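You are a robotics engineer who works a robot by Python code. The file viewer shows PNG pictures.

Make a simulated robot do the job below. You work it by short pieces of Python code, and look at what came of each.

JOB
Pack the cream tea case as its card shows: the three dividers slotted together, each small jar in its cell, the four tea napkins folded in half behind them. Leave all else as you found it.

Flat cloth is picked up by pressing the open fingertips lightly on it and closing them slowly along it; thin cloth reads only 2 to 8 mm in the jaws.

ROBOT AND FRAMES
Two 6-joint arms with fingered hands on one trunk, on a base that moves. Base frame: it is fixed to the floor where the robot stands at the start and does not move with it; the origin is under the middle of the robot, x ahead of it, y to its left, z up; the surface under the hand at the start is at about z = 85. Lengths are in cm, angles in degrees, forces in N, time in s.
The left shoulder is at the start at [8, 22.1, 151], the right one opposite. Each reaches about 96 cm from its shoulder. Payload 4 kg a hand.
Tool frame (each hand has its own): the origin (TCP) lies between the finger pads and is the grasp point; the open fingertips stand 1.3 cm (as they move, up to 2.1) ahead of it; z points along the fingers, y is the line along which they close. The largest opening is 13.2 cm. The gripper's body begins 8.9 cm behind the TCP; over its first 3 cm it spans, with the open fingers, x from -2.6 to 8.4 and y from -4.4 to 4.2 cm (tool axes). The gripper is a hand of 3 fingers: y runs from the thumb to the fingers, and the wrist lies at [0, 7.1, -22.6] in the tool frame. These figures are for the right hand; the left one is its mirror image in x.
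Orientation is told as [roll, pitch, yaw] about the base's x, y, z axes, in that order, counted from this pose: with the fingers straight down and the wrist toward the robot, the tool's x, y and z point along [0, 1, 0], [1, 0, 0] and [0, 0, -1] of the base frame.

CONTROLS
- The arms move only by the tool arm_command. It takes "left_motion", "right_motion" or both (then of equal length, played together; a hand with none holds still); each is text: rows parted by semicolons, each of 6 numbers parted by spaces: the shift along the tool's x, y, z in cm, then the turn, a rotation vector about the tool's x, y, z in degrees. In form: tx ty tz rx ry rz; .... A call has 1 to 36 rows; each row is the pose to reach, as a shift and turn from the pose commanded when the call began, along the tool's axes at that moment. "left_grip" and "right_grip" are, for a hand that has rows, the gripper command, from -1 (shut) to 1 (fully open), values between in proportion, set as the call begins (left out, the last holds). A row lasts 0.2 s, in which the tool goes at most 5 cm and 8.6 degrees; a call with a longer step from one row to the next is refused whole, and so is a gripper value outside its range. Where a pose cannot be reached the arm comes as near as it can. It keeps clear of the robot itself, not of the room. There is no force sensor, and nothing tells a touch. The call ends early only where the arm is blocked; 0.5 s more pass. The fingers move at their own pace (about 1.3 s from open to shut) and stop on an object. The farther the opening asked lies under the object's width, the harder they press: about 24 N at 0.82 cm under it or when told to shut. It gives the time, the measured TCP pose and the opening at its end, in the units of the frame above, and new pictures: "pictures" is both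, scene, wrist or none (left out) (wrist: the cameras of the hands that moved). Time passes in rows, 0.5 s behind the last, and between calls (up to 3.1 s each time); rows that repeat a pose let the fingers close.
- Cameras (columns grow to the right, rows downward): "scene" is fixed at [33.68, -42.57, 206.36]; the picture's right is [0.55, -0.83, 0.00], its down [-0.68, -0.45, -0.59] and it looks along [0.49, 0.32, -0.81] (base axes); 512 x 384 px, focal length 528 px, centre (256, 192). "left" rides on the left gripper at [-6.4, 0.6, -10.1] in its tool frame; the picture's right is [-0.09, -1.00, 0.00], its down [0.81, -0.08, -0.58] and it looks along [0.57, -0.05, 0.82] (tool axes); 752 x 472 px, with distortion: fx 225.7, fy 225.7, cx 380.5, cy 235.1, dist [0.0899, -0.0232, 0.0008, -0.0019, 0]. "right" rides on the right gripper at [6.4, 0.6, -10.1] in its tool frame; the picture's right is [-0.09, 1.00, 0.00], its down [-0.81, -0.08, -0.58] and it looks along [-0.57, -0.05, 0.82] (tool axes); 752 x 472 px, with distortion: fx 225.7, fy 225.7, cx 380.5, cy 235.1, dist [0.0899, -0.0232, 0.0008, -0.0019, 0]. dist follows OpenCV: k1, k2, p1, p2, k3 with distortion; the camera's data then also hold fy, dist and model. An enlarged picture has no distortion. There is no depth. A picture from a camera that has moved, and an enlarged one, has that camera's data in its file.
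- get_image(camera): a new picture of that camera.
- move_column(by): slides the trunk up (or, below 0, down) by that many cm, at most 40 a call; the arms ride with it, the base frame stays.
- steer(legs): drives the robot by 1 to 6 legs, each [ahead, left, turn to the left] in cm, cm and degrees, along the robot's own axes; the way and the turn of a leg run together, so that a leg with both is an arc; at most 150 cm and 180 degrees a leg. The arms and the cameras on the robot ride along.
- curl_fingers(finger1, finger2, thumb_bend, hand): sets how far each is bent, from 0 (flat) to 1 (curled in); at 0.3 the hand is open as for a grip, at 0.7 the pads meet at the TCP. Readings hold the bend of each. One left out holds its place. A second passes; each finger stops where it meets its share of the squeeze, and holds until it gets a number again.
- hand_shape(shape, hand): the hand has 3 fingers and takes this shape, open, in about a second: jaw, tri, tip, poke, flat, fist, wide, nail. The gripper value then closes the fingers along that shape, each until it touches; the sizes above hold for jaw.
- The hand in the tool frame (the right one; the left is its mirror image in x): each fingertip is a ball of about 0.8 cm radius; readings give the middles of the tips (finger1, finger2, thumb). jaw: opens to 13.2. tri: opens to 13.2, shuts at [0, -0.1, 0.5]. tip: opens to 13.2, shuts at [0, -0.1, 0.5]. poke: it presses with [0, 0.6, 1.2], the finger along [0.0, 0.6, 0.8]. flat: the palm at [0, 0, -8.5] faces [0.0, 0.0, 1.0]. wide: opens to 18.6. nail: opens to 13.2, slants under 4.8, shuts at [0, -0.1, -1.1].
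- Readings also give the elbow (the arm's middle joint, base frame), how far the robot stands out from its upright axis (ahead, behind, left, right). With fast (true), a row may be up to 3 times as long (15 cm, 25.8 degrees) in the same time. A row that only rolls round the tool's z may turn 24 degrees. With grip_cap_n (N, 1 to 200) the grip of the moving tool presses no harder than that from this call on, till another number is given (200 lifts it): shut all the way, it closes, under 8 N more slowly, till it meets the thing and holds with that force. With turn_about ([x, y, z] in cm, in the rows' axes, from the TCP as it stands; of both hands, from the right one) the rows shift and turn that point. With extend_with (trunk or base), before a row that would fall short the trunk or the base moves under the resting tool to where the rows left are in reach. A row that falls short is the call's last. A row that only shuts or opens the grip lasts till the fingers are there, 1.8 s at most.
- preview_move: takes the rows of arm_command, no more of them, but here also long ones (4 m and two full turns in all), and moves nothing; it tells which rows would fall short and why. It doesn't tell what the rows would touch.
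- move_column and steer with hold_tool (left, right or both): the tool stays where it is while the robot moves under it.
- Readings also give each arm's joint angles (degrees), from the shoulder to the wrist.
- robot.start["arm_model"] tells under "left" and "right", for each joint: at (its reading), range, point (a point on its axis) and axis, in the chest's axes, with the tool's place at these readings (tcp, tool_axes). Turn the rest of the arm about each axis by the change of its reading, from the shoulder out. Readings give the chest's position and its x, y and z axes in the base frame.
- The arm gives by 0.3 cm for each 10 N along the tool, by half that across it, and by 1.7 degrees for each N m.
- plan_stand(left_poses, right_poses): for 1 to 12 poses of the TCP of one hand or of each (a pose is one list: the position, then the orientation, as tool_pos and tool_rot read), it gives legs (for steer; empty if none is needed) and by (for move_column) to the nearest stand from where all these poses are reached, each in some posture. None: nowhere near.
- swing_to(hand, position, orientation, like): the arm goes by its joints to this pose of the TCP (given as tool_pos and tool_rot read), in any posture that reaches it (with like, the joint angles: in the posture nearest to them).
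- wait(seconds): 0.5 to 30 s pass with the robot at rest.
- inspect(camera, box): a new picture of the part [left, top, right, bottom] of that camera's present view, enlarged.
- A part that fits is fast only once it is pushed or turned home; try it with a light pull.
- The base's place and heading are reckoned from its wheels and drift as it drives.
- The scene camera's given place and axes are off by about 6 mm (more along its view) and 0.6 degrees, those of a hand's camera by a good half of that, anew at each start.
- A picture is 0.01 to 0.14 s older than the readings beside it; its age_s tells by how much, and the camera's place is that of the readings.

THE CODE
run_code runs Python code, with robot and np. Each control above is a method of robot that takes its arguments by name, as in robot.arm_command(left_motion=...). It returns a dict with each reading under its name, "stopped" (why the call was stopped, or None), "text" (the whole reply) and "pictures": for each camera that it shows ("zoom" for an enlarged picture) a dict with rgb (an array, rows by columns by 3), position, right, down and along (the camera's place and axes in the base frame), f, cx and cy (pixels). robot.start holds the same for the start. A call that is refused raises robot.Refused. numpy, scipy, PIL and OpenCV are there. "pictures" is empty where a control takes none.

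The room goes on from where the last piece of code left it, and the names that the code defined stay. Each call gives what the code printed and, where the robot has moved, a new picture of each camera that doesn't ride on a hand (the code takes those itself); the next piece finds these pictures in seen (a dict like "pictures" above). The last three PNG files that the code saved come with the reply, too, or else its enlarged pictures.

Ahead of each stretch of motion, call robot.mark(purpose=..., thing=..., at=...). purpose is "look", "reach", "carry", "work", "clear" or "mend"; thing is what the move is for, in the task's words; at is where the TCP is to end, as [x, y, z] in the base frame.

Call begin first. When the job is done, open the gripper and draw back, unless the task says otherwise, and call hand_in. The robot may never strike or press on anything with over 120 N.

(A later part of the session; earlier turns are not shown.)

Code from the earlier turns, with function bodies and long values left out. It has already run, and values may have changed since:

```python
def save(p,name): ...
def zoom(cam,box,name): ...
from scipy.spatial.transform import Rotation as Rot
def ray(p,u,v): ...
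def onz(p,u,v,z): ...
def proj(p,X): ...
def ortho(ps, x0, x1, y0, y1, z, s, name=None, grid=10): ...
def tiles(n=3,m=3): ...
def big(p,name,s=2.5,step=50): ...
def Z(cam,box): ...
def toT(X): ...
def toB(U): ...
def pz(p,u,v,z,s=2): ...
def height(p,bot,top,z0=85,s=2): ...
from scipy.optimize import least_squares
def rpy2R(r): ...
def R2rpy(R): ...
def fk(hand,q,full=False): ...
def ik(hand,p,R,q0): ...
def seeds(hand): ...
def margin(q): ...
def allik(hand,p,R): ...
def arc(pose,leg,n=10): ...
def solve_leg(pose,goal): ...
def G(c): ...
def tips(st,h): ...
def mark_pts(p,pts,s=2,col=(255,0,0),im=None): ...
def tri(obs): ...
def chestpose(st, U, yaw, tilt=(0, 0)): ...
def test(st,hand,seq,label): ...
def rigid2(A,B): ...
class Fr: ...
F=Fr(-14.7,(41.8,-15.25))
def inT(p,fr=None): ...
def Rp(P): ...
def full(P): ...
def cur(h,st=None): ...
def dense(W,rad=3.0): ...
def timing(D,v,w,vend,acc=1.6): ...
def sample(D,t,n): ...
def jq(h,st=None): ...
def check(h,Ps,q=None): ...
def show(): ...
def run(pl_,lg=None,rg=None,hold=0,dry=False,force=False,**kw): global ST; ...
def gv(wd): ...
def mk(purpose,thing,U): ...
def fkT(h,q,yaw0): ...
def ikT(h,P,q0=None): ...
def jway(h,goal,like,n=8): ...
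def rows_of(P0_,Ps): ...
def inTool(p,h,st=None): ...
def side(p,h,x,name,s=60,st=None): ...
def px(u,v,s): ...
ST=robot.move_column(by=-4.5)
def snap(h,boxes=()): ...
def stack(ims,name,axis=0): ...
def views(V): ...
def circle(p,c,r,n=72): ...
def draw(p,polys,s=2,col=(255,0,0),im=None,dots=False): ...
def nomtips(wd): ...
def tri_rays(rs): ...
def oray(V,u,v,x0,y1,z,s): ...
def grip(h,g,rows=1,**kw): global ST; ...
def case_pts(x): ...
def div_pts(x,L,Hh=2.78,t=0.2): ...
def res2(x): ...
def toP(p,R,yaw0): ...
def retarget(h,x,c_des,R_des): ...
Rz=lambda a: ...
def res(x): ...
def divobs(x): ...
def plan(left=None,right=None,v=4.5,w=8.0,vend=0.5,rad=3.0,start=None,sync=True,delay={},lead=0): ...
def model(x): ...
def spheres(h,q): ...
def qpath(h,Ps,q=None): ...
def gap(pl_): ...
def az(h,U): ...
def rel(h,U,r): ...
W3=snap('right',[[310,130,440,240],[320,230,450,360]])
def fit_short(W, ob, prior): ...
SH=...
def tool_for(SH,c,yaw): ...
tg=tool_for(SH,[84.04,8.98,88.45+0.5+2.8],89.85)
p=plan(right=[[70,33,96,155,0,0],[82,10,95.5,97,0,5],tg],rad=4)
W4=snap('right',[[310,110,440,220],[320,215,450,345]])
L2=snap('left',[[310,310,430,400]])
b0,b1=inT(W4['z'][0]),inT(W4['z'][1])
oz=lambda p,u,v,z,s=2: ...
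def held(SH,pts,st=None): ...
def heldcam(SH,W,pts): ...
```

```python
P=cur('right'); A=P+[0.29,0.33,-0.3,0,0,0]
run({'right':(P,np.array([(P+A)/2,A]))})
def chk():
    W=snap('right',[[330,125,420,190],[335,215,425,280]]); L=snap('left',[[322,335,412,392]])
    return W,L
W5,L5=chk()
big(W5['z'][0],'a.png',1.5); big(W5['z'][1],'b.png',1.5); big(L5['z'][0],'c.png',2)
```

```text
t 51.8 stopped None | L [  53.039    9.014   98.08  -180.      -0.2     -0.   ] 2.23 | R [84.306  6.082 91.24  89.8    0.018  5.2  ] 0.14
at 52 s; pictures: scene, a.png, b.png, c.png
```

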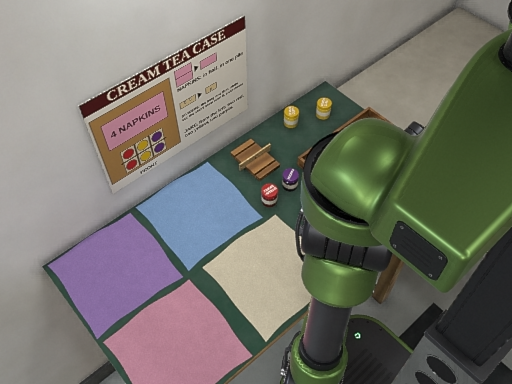

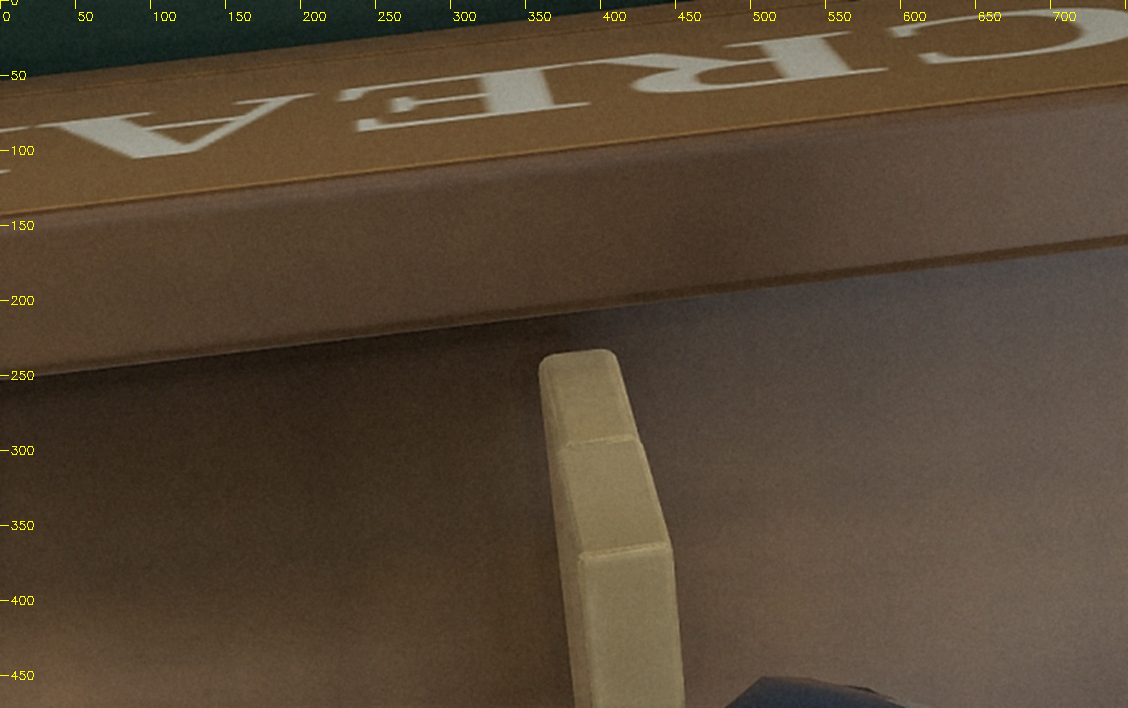

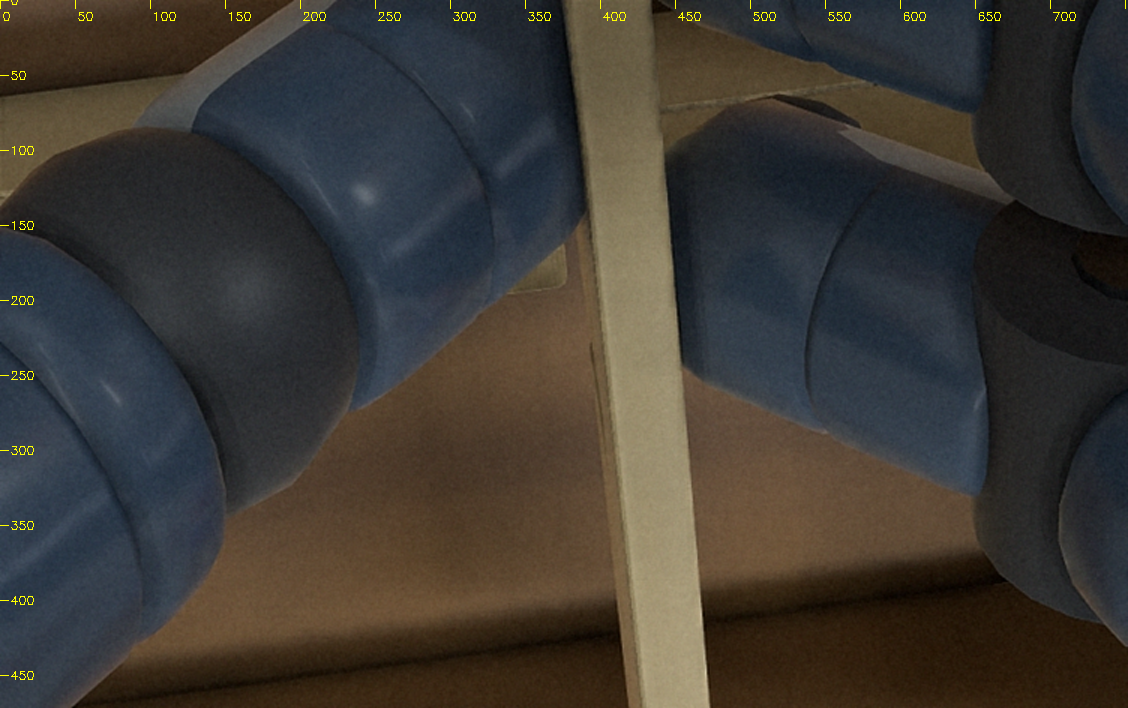

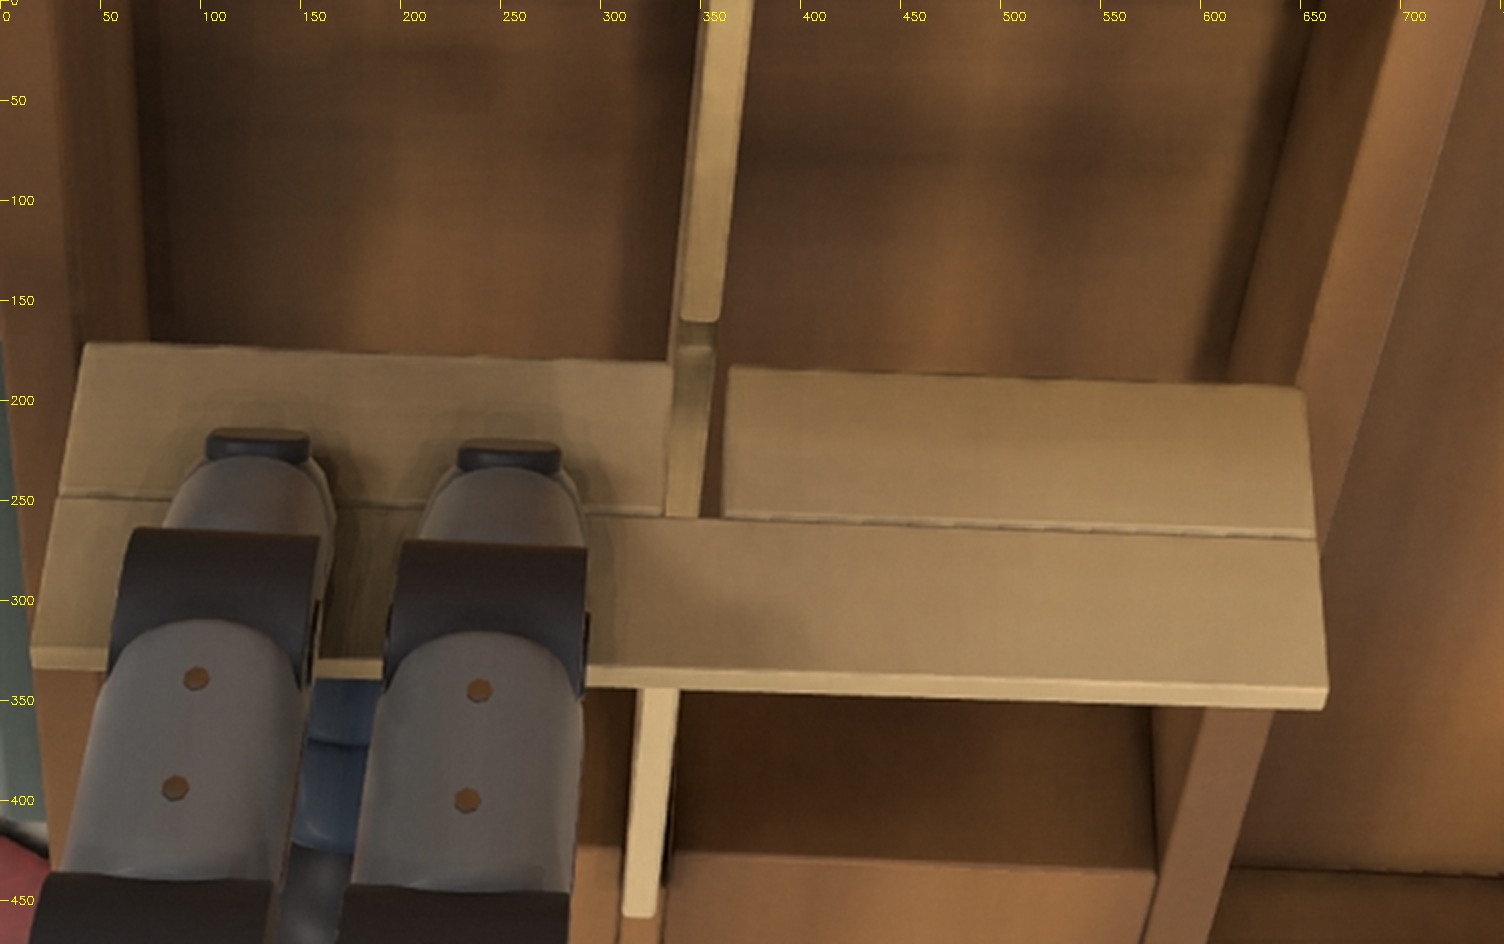

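```python
P=cur('right'); A=P+[0.02,-0.04,0,0,0,0]
run({'right':(P,np.array([A+[0,0,-d,0,0,0] for d in (.15,.45,.8,1.1,1.3)]))})
W6,L6=chk()
stack([np.vstack([W['z'][0]['rgb'],W['z'][1]['rgb'],L['z'][0]['rgb']]) for W,L in ((W5,L5),(W6,L6))],'a.png',1)
```

```text
t 53.1 stopped None | L [  53.039    9.014   98.08  -180.      -0.2     -0.   ] 2.23 | R [84.328  6.037 89.95  89.8    0.018  5.2  ] 0.14
at 53 s; pictures: scene, a.png
```

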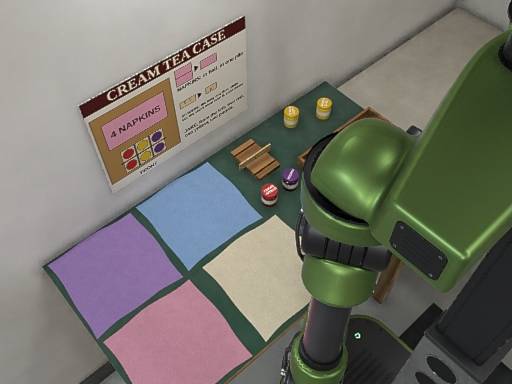

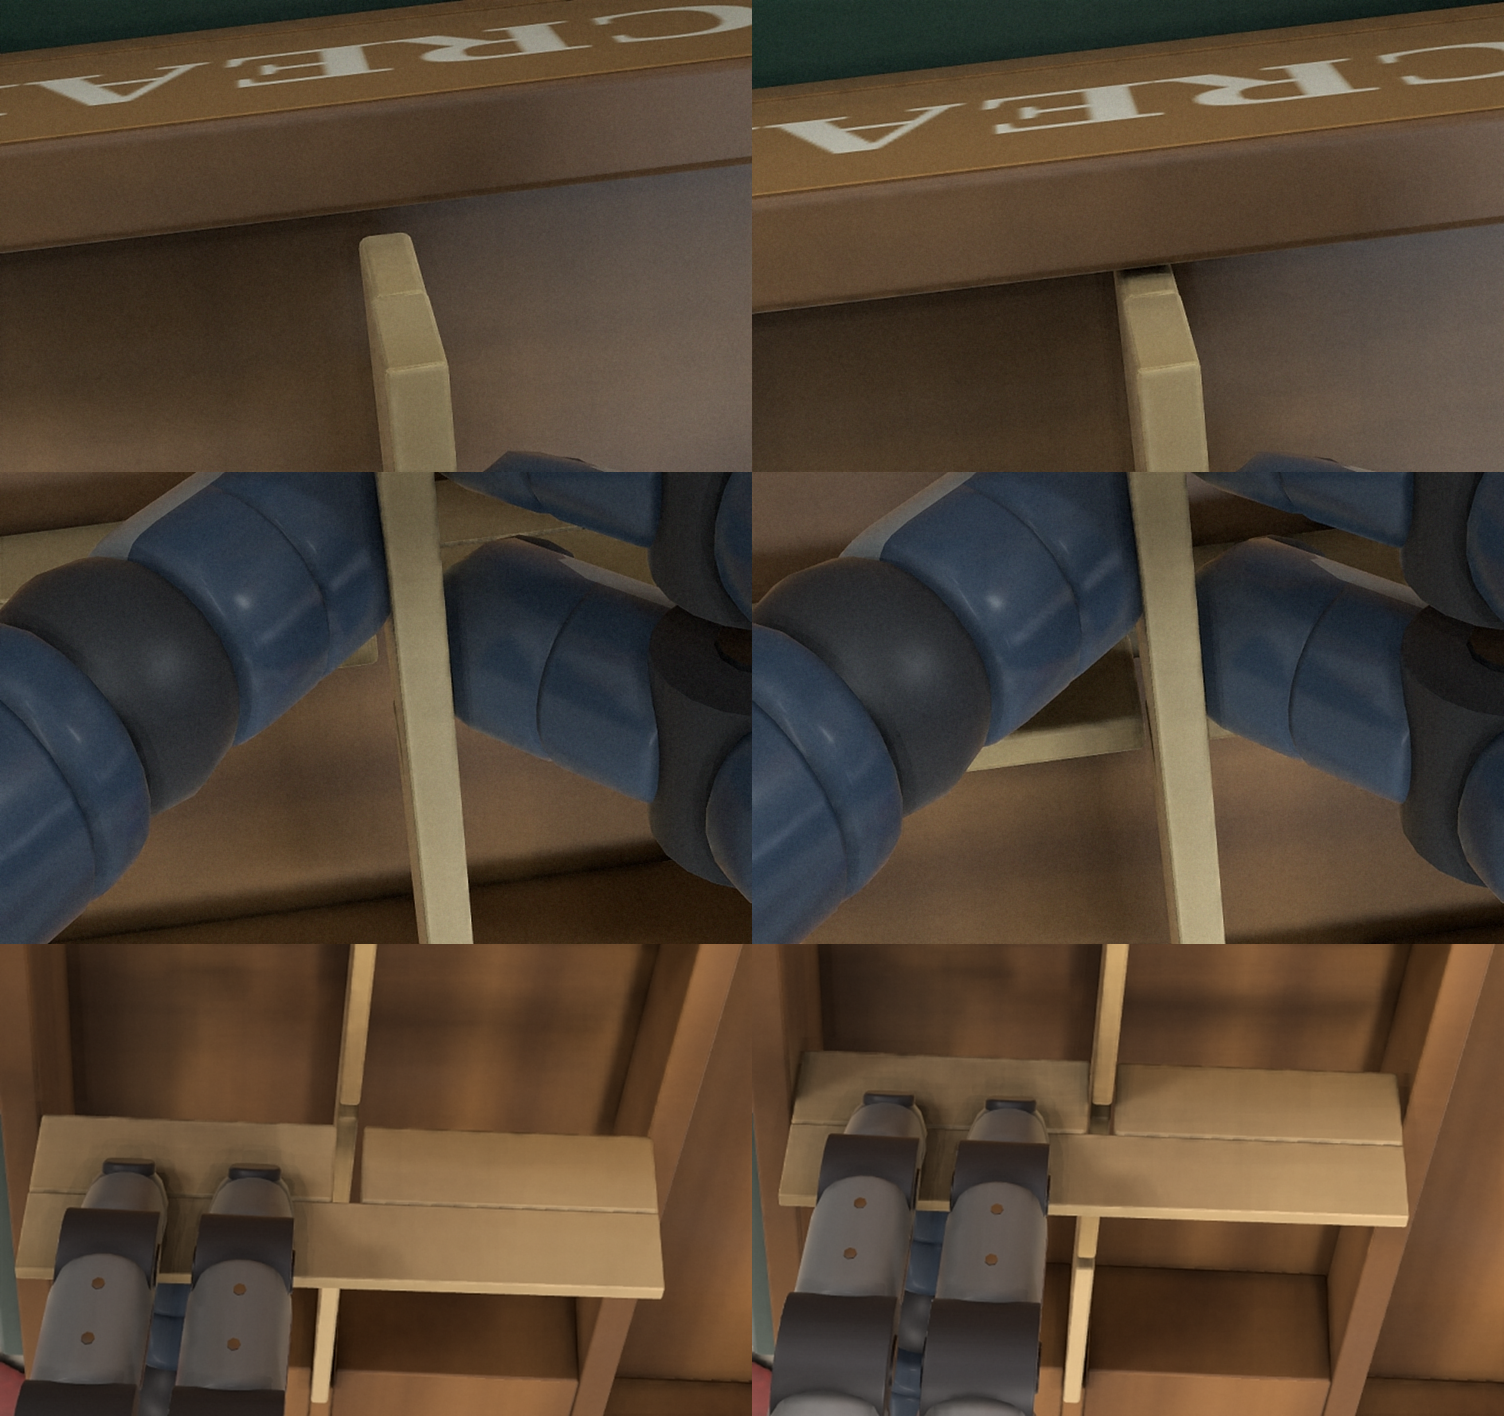

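```python
P=cur('right')
run({'right':(P,np.array([P+[0,0,-d,0,0,0] for d in (.3,.7,1.1,1.5,1.75)]))})
W7,L7=chk(); L7=snap('left',[[322,320,412,377]])
stack([np.vstack([W['z'][0]['rgb'],W['z'][1]['rgb'],L['z'][0]['rgb']]) for W,L in ((W7,L7),)],'a.png',1)
```

```text
t 54.5 stopped None | L [  53.039    9.014   98.08  -180.      -0.2     -0.   ] 2.23 | R [84.353  5.981 88.22  89.805 -0.082  5.2  ] 0.14
at 54 s; pictures: scene, a.png
```

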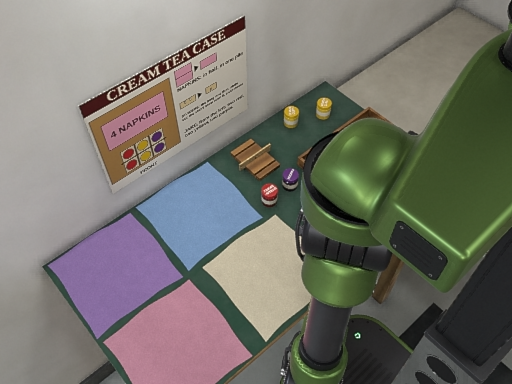

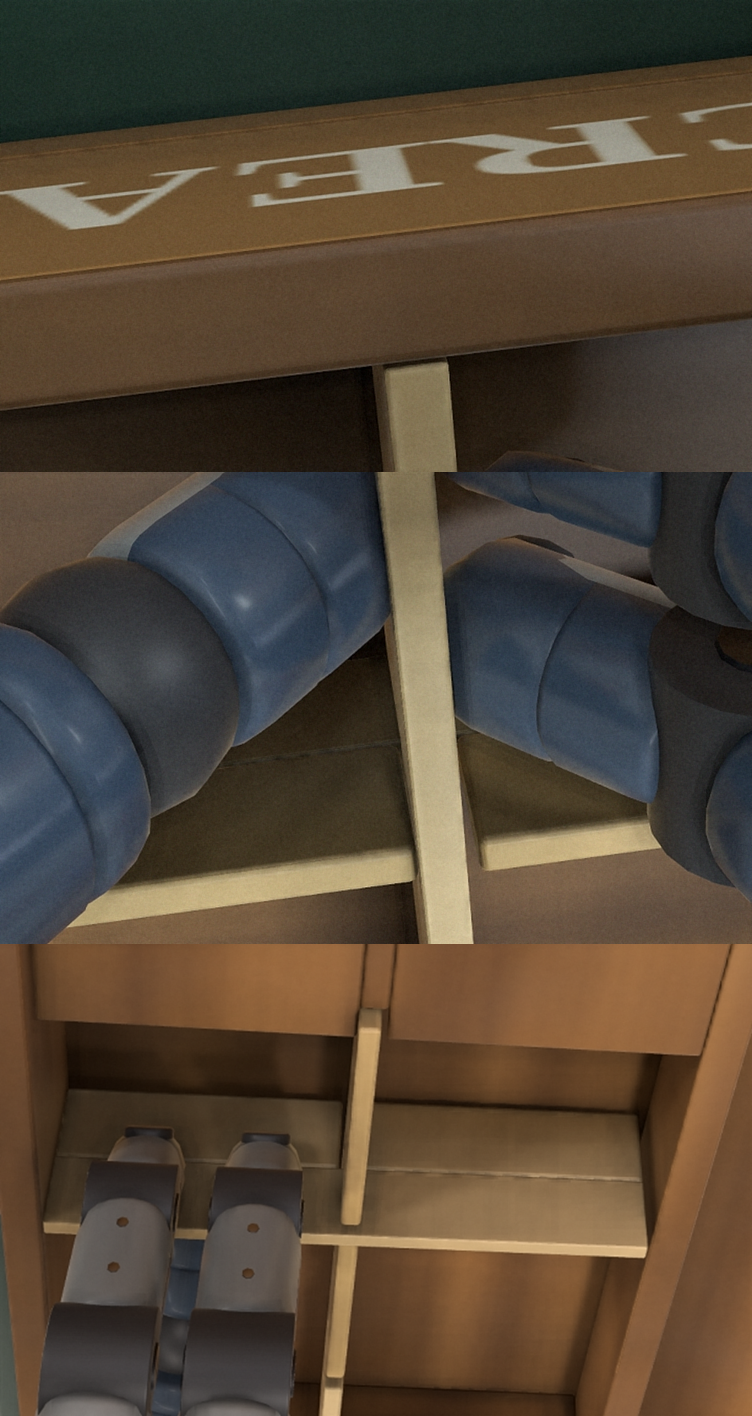

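```python
P=cur('right')
mk('clear','short divider',P+[0,0,4,0,0,0])
run(plan(right=[P+[0,0,4,0,0,-2]],v=3,lead=2,vend=2),rg=gv(1.8))
mk('reach','second short divider',[66.95,44.0,87.95])
p=plan(right=[[83,10,95.5,97,0,0],[69,37,95.5,160,0,0],[66.95,44.0,93,179.7],[66.95,44.0,90.3,179.7]],rad=4)
print(gap(p).min()); run(p)
W8=snap('right',[[300,100,470,290],[300,190,470,330]]); L8=snap('left',[[310,310,430,400]])
ortho(views(W8),55,75,38,51,88.15,50,'b.png',grid=1); save(L8['z'][0],'a.png')
```

```text
t 56.8 stopped None | L [  53.039    9.014   98.08  -180.      -0.2     -0.   ] 2.23 | R [84.38   5.998 92.17  89.797  0.111  3.1  ] 1.91
9.4
t 60.3 stopped None | L [  53.005    8.985   98.05  -180.      -0.2     -0.1  ] 2.23 | R [ 66.892  44.046  90.26  179.6    -0.101  -0.099] 1.91
at 60 s; pictures: scene, b.png, a.png
```

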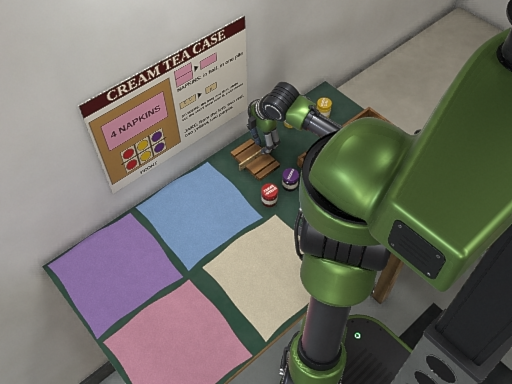

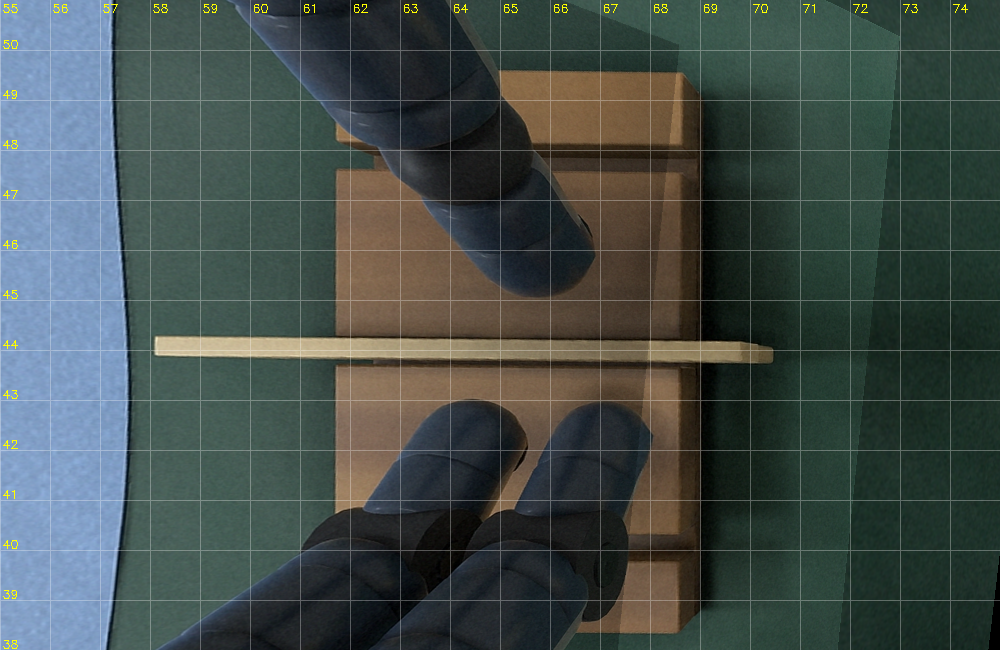

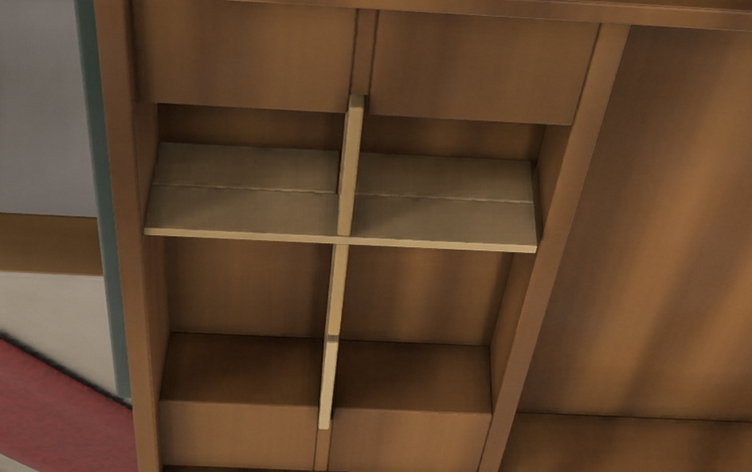

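```python
mk('reach','second short divider',[67.0,44.0,87.95])
run(plan(right=[[67.0,44.02,87.97,179.8,0,0]],v=1.6))
grip('right',-1,grip_cap_n=10)
mk('carry','second short divider',[90.53,6.02,88.2])
p=plan(right=[[67.0,44.0,90.3,179.8,0,0],[68,42,96,172,0,0],[76,28,96.5,140,0,0],[88,10,95.5,97,0,5],[90.58,6.06,91.4,89.9,0,5.2]],rad=3,v=4)
print(gap(p).min()); run(p)
W9=snap('right',[[310,130,440,240],[320,230,450,360]]); W9b,_=chk(); L9=snap('left',[[322,350,412,407]])
stack([np.vstack([W9['z'][0]['rgb'],W9['z'][1]['rgb']]),np.vstack([W9b['z'][0]['rgb'],W9b['z'][1]['rgb']])],'a.png',1); big(L9['z'][0],'c.png',2)
```

```text
t 62.1 stopped None | L [  53.       9.004   98.04  -180.      -0.2     -0.1  ] 2.23 | R [ 67.041  43.992  88.07  179.6    -0.1     0.001] 1.91
t 63.5 stopped None | L [  52.997    9.014   98.04  -180.      -0.2     -0.1  ] 2.23 | R [ 67.053  43.985  88.05  179.6    -0.1     0.001] 0.23
[[1.24, 0.76, 0.48], [-1.21, 0.84, 0.5], [-0.04, -0.94, 0.37]]
9.9
t 66.8 stopped None | L [  53.039    9.014   98.03  -180.      -0.3     -0.   ] 2.23 | R [87.999 10.37  94.9   97.959  0.169  5.274] 0.28
at 67 s; pictures: scene, a.png, c.png
```

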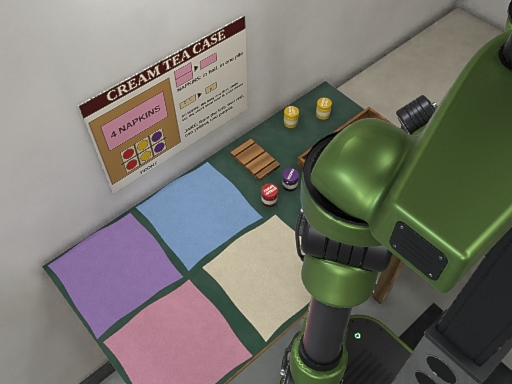

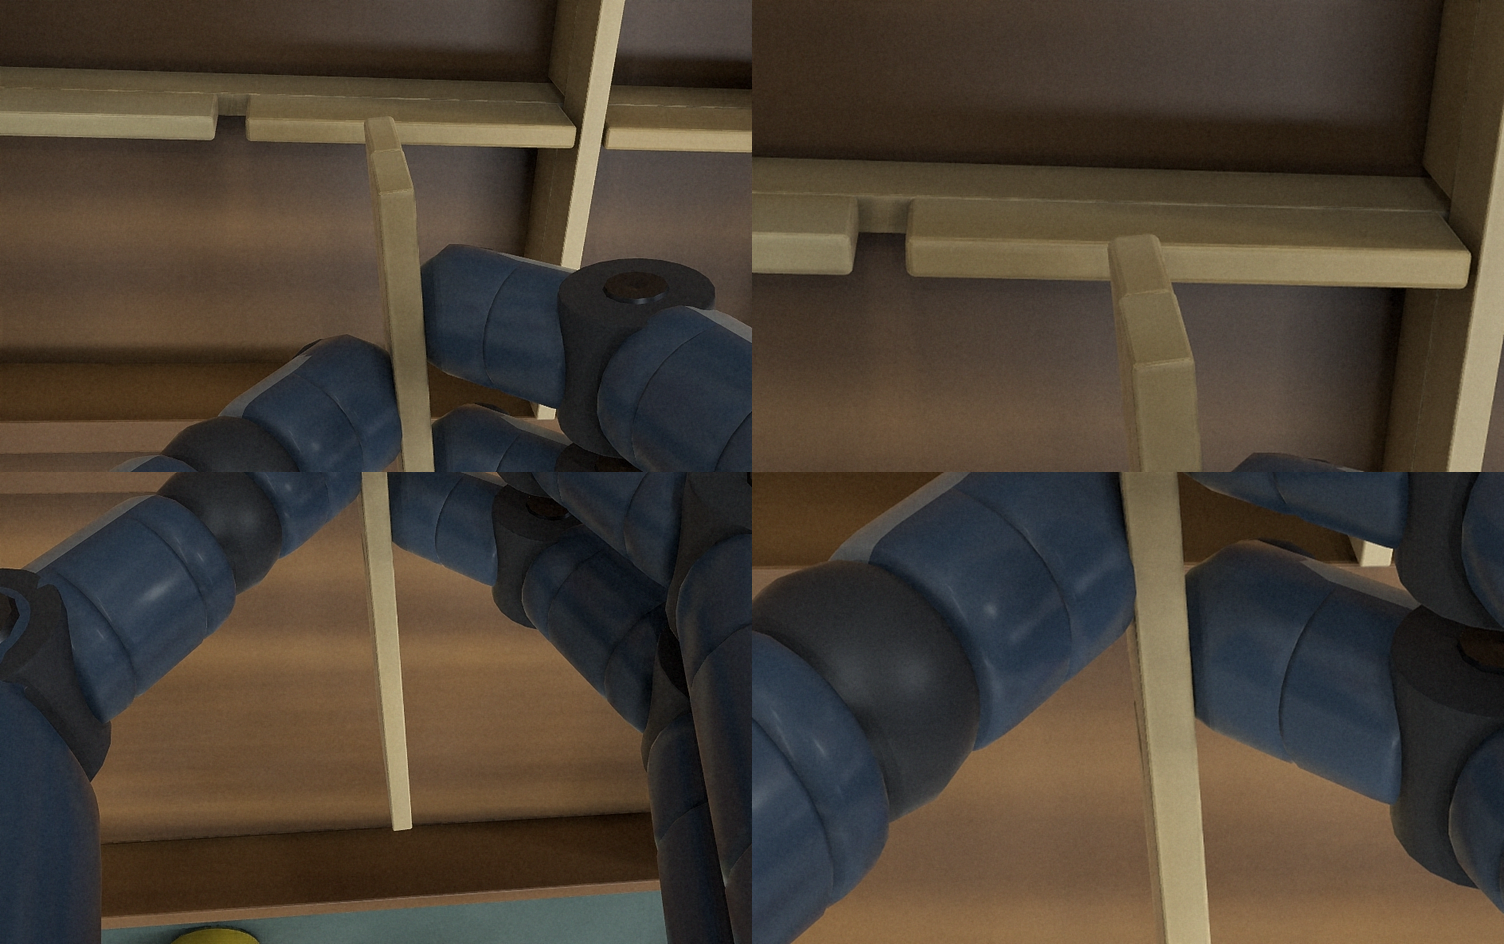

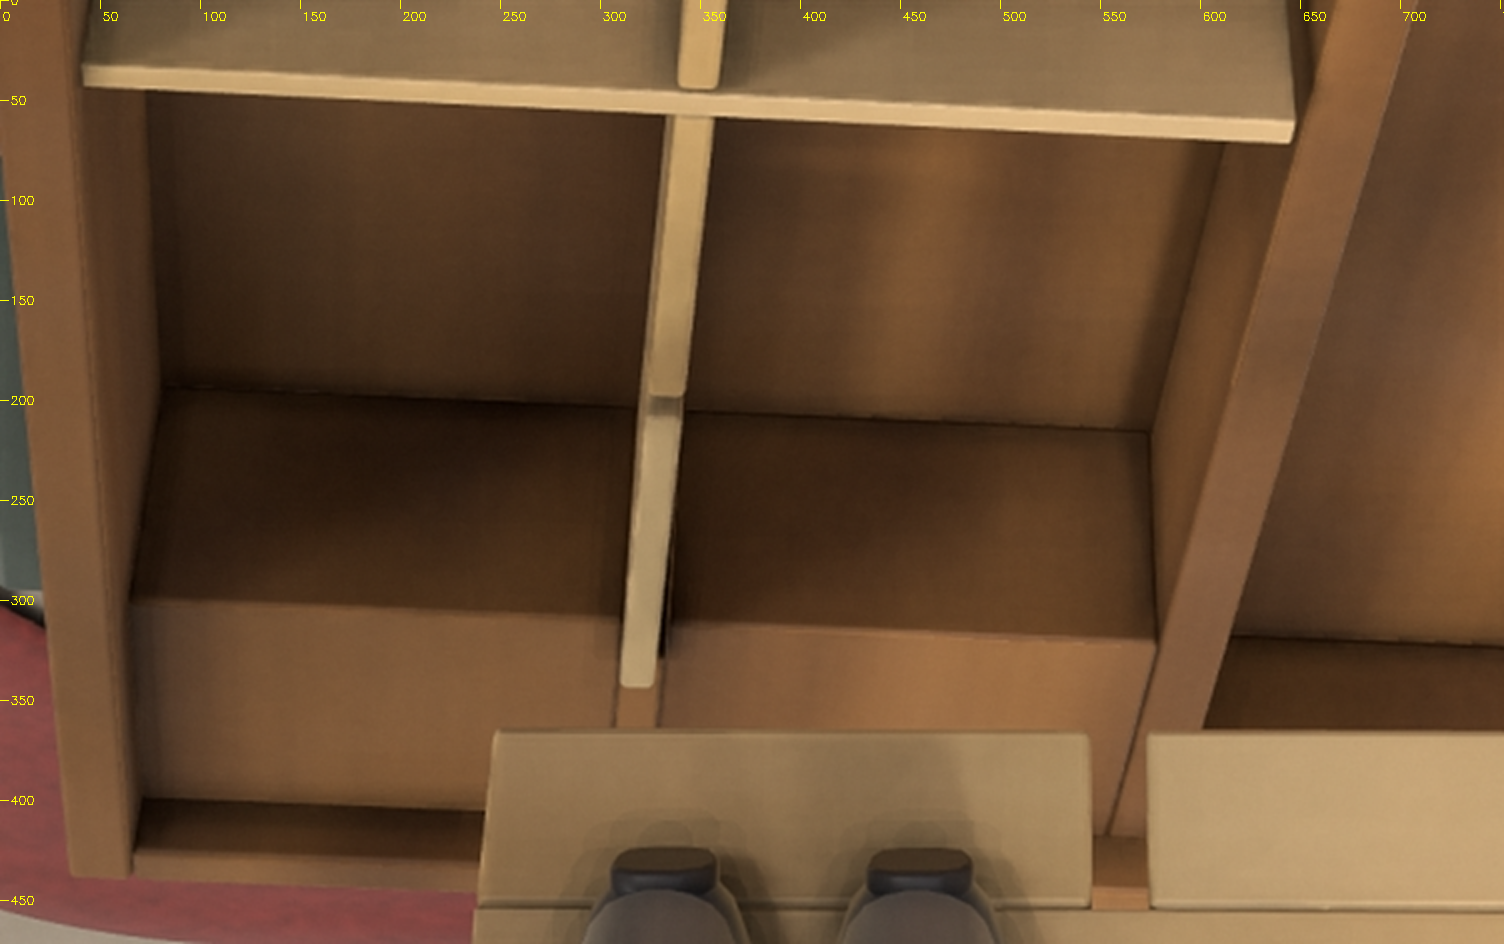

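```python
print(ST['text']); print([k for k in ST])
p=plan(right=[[90.58,6.06,91.4,89.9,0,5.2]],v=2); run(p,dry=True)
```

```text
clock: 66.8
left_tool_pos: [95.39, -19.99, 98.03]
left_tool_rot: [0.0, -0.3, -104.7]
left_width: 2.23
left_shape: jaw
left_bend: [0.64, 0.64, 0.63]
left_fingertips: [[-1.23, 1.82, 0.44], [1.14, 1.89, 0.45], [-0.05, -2.04, 0.44]]
left_joint angles: [-58.4, -23.1, 0.0, 136.6, -33.2, -89.2, -129.1]
left_elbow: [61.9, -37.8, 110.5]
right_tool_pos: [129.55, -27.55, 94.9]
right_tool_rot: [-0.9, -5.2, 173.3]
right_width: 0.28
right_shape: jaw
right_bend: [0.7, 0.7, 0.69]
right_fingertips: [[1.24, 0.76, 0.48], [-1.19, 0.7, 0.59], [-0.04, -0.94, 0.37]]
right_joint angles: [13.7, -29.2, 0.0, 135.9, -31.7, -91.2, -115.7]
right_elbow: [108.5, -58.5, 111.9]
right hand out of reach, approached as far as the arm can: row 13 (row 13: the arm would meet the robot's body; short by 0.7 cm and 1.0 degrees)
right joints allow a turn about the tool's z of: [30.0, 0.0]
trunk travel left (down, up): [-71.8, 12.2]
robot x, y, heading: [92.02, -47.68, 76.1]
stands out: [34.0, 29.0, 40.0, 38.0]
chest position: [92.46, -46.12, 146.65]
chest axes: [[0.2441, 0.9697, -0.0106], [-0.9697, 0.2441, 0.0001], [0.0027, 0.0103, 0.9999]]
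['stopped', 'text', 'clock', 'left_tool_pos', 'left_tool_rot', 'left_width', 'left_shape', 'left_bend', 'left_fingertips', 'left_joint angles', 'left_elbow', 'right_tool_pos', 'right_tool_rot', 'right_width', 'right_shape', 'right_bend', 'right_fingertips', 'right_joint angles', 'right_elbow', 'right hand out of reach, approached as far as the arm can', "right joints allow a turn about the tool's z of", 'trunk travel left (down, up)', 'robot x, y, heading', 'stands out', 'chest position', 'chest axes', 'pictures']
right 4 {'margin': np.float64(12.3), 'err': np.float64(0.0), 'jump': 3, 'q': array([  24.,  -33.,  132.,  -32.,  -84., -114.])}
right hand would fall short: row 1, 2, 3, 4 (row 1: the arm would meet the robot's body; short by 1.1 cm and 1.0 degrees; no clear posture reaches the last pose from here; it does with the base -7.1 cm ahead and 7.1 to the left; it does with the tool turned by [-4.0, -15.0, 0.0] degrees about the base axes; with extend_with the robot looks for a place from which the rows are in reach)
right fingertips at the last pose, as now bent (base frame): [[129.8, -33.3, 90.9], [130.6, -31.1, 90.9], [131.8, -32.6, 90.9]]
at 67 s; pictures: scene
```

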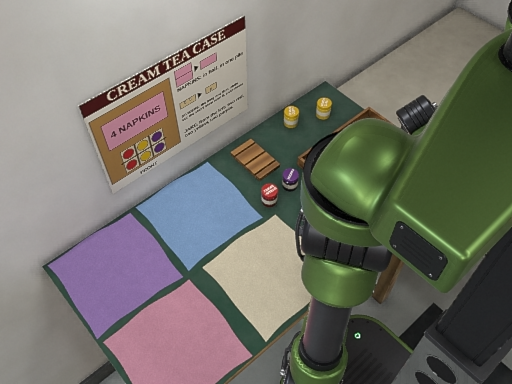

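```python
_run=run
def run(pl_,lg=None,rg=None,hold=0,dry=False,force=False,**kw):
    if not dry:
        txt=robot.preview_move(**{h+'_motion':rows_of(s,Ps[:36]) for h,(s,Ps) in pl_.items()})['text']
        if 'fall short' in txt and not force: print(txt); raise RuntimeError('preview: falls short')
    r=_run(pl_,lg,rg,hold,dry,force,**kw)
    if not dry and 'out of reach' in ST['text']: print(ST['text']); raise RuntimeError('fell short')
    return r
def base(): print('base',F.T(ST['robot x, y, heading'][:2]+[0]),round(ST['robot x, y, heading'][2]-F.th,1),'chest z',ST['chest position'][2])
mk('carry','second short divider',[90.53,6.02,88.2])
ST=robot.steer(legs=[[-5,-8,0]],hold_tool='both'); show(); base(); print(ST['text'][-700:])
W10=snap('right',[[310,130,440,240],[320,230,450,360]]); big(W10['z'][0],'a.png',2); big(W10['z'][1],'b.png',2)
```

```text
t 69.7 stopped None | L [  53.165    8.809   98.07  -180.1     -0.2      0.   ] 2.23 | R [88.154 10.214 94.82  98.064  0.06   5.261] 0.09
base [ 64.781 -23.687   0.   ] 90.7 chest z 146.67
5], [-0.05, -2.04, 0.44]]
left_joint angles: [-32.4, -27.0, 0.0, 139.1, -20.4, -77.1, -149.9]
left_elbow: [69.2, -50.8, 111.4]
right_tool_pos: [129.66, -27.74, 94.82]
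right_tool_rot: [-0.8, -5.2, 173.4]
right_width: 0.09
right_shape: jaw
right_bend: [0.7, 0.7, 0.71]
right_fingertips: [[1.24, 0.76, 0.48], [-1.18, 0.79, 0.5], [0.0, -0.93, 0.4]]
right_joint angles: [-8.7, -20.7, 0.0, 130.5, -36.5, -105.7, -99.8]
right_elbow: [121.0, -61.8, 110.1]
trunk travel left (down, up): [-71.8, 12.2]
robot x, y, heading: [98.45, -54.6, 76.0]
stands out: [39.0, 29.0, 37.0, 30.0]
chest position: [99.13, -53.29, 146.67]
chest axes: [[0.2441, 0.9697, -0.0093], [-0.9697, 0.2441, 0.0016], [0.0039, 0.0086, 1.0]]
at 70 s; pictures: scene, a.png, b.png
```

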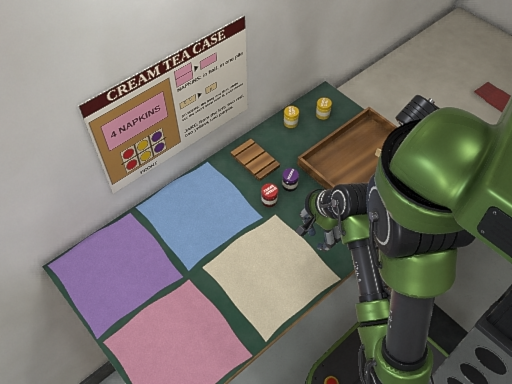

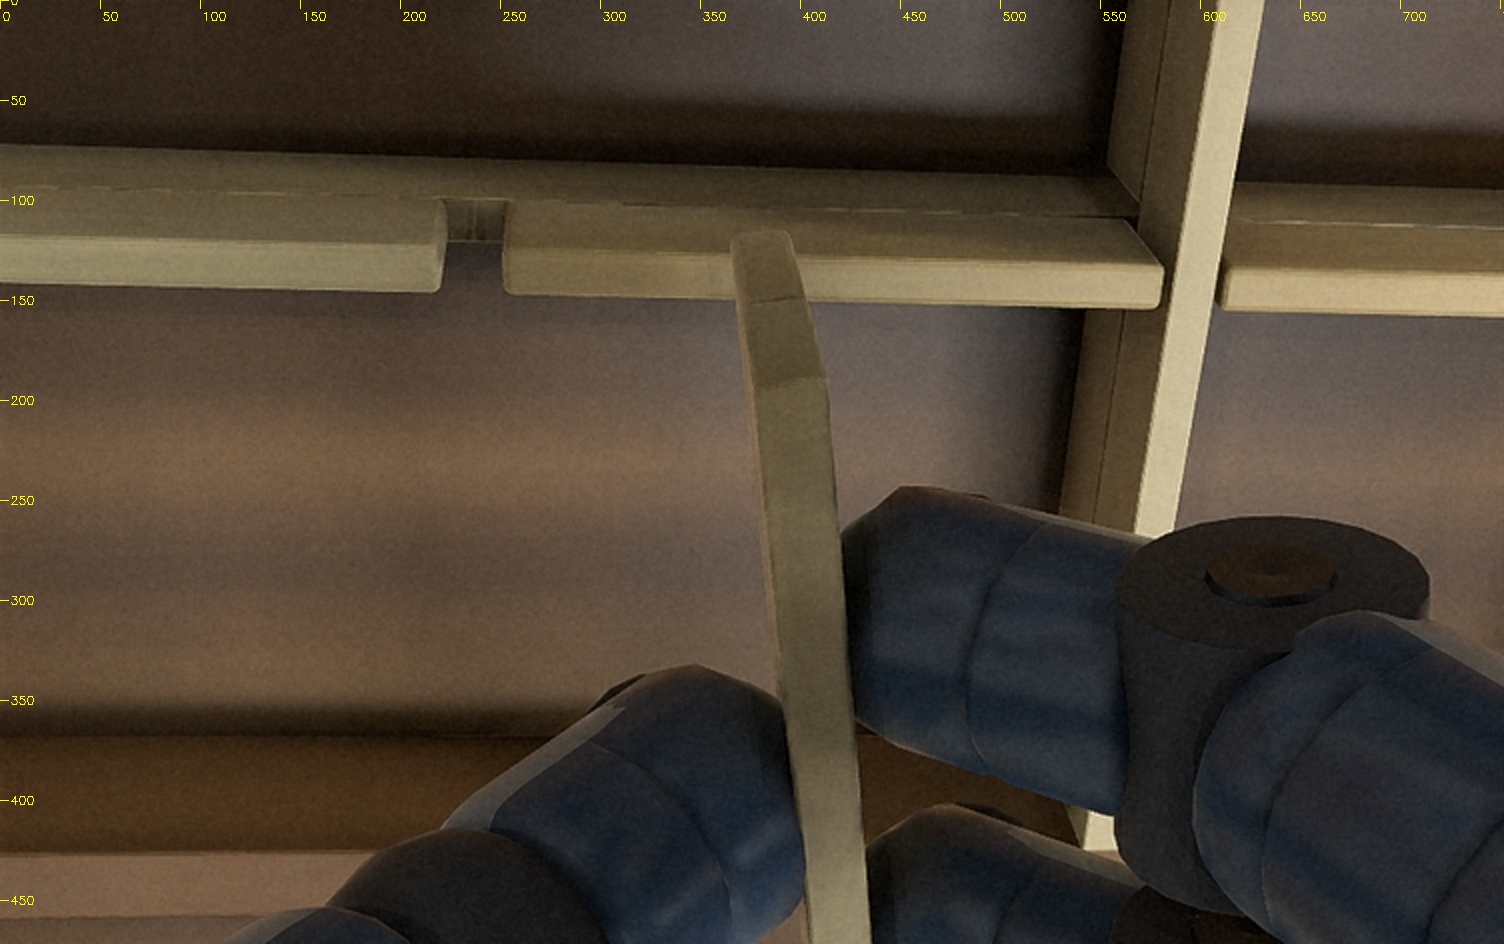

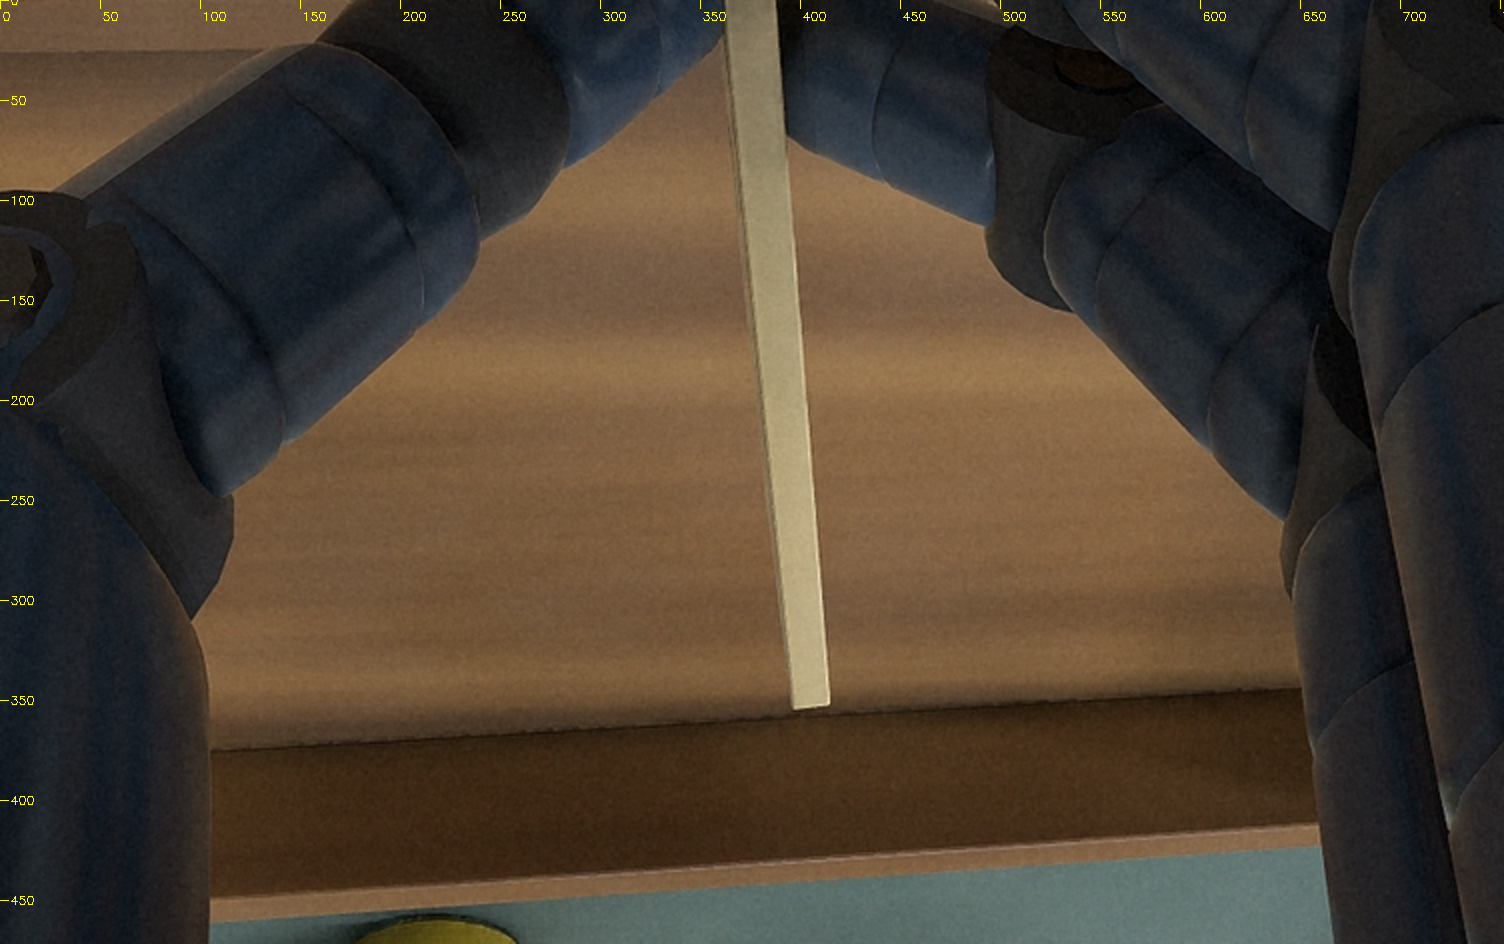

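```python
h_=lambda u,v:px(u,v,2)
SH2=fit_short(W10,dict(nb0=(0,*h_(730,236)),nb1=(0,*h_(793,230)),nt0=(0,*h_(757,385)),nt1=(0,*h_(828,377)),ft0=(1,*h_(793,709)),ft1=(1,*h_(830,705))),(-3.2,-0.05))
b0,b1=inT(W10['z'][0]),inT(W10['z'][1])
for z in [88.25,88.35,88.45]:
    print(z,'slot',oz(b0,441,270,z),oz(b0,503,272,z),'slot1',oz(b0,1164,286,z),oz(b0,1221,288,z),'edge',oz(b0,0,283,z),oz(b0,1500,317,z),'part',oz(b0,0,852,z-.5),oz(b0,1140,850,z-.5))
```

```text
[-3.251  0.122  0.034  4.294 -0.37   0.627  0.197] [ 0.8 -0.1 -0.8 -0.3 -0.5  0.1  0.5  0.2 -0.2  0.2  0.3 -0.  -0.3  0.8 -0.5]
88.25 slot [90.628  9.067 88.25 ] [90.116  9.075 88.25 ] slot1 [84.439  9.099 88.25 ] [83.929  9.108 88.25 ] edge [94.21   9.235 88.25 ] [81.337  9.325 88.25 ] part [95.4   15.178 87.75 ] [83.596 15.338 87.75 ]
88.35 slot [90.621  9.035 88.35 ] [90.112  9.043 88.35 ] slot1 [84.469  9.067 88.35 ] [83.962  9.076 88.35 ] edge [94.181  9.202 88.35 ] [81.385  9.292 88.35 ] part [95.366 15.112 87.85 ] [83.63 15.27 87.85]
88.45 slot [90.614  9.003 88.45 ] [90.108  9.011 88.45 ] slot1 [84.499  9.035 88.45 ] [83.995  9.044 88.45 ] edge [94.153  9.169 88.45 ] [81.434  9.258 88.45 ] part [95.331 15.045 87.95 ] [83.664 15.203 87.95 ]
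at 70 s; pictures: none, as the robot has not moved
```

```python
tg=tool_for(SH2,[90.39,9.09,91.45],89.65); tg[4]*=0.3; print(tg)
run(plan(right=[tg+[-0.1,0.3,1.3,0.5,0,0],tg],v=2.2,rad=1.5))
W11,_=chk(); L11=snap('left',[[322,350,412,407]])
big(W11['z'][0],'a.png',1.5); big(W11['z'][1],'b.png',1.5); big(L11['z'][0],'c.png',2)
```

```text
[90.531  5.84  91.495 90.277 -0.11   4.295]
t 71.7 stopped None | L [  53.143    8.814   98.06  -180.      -0.3     -0.   ] 2.23 | R [90.379  5.908 91.49  90.104 -0.108  4.3  ] 0.09
at 72 s; pictures: scene, a.png, b.png, c.png
```

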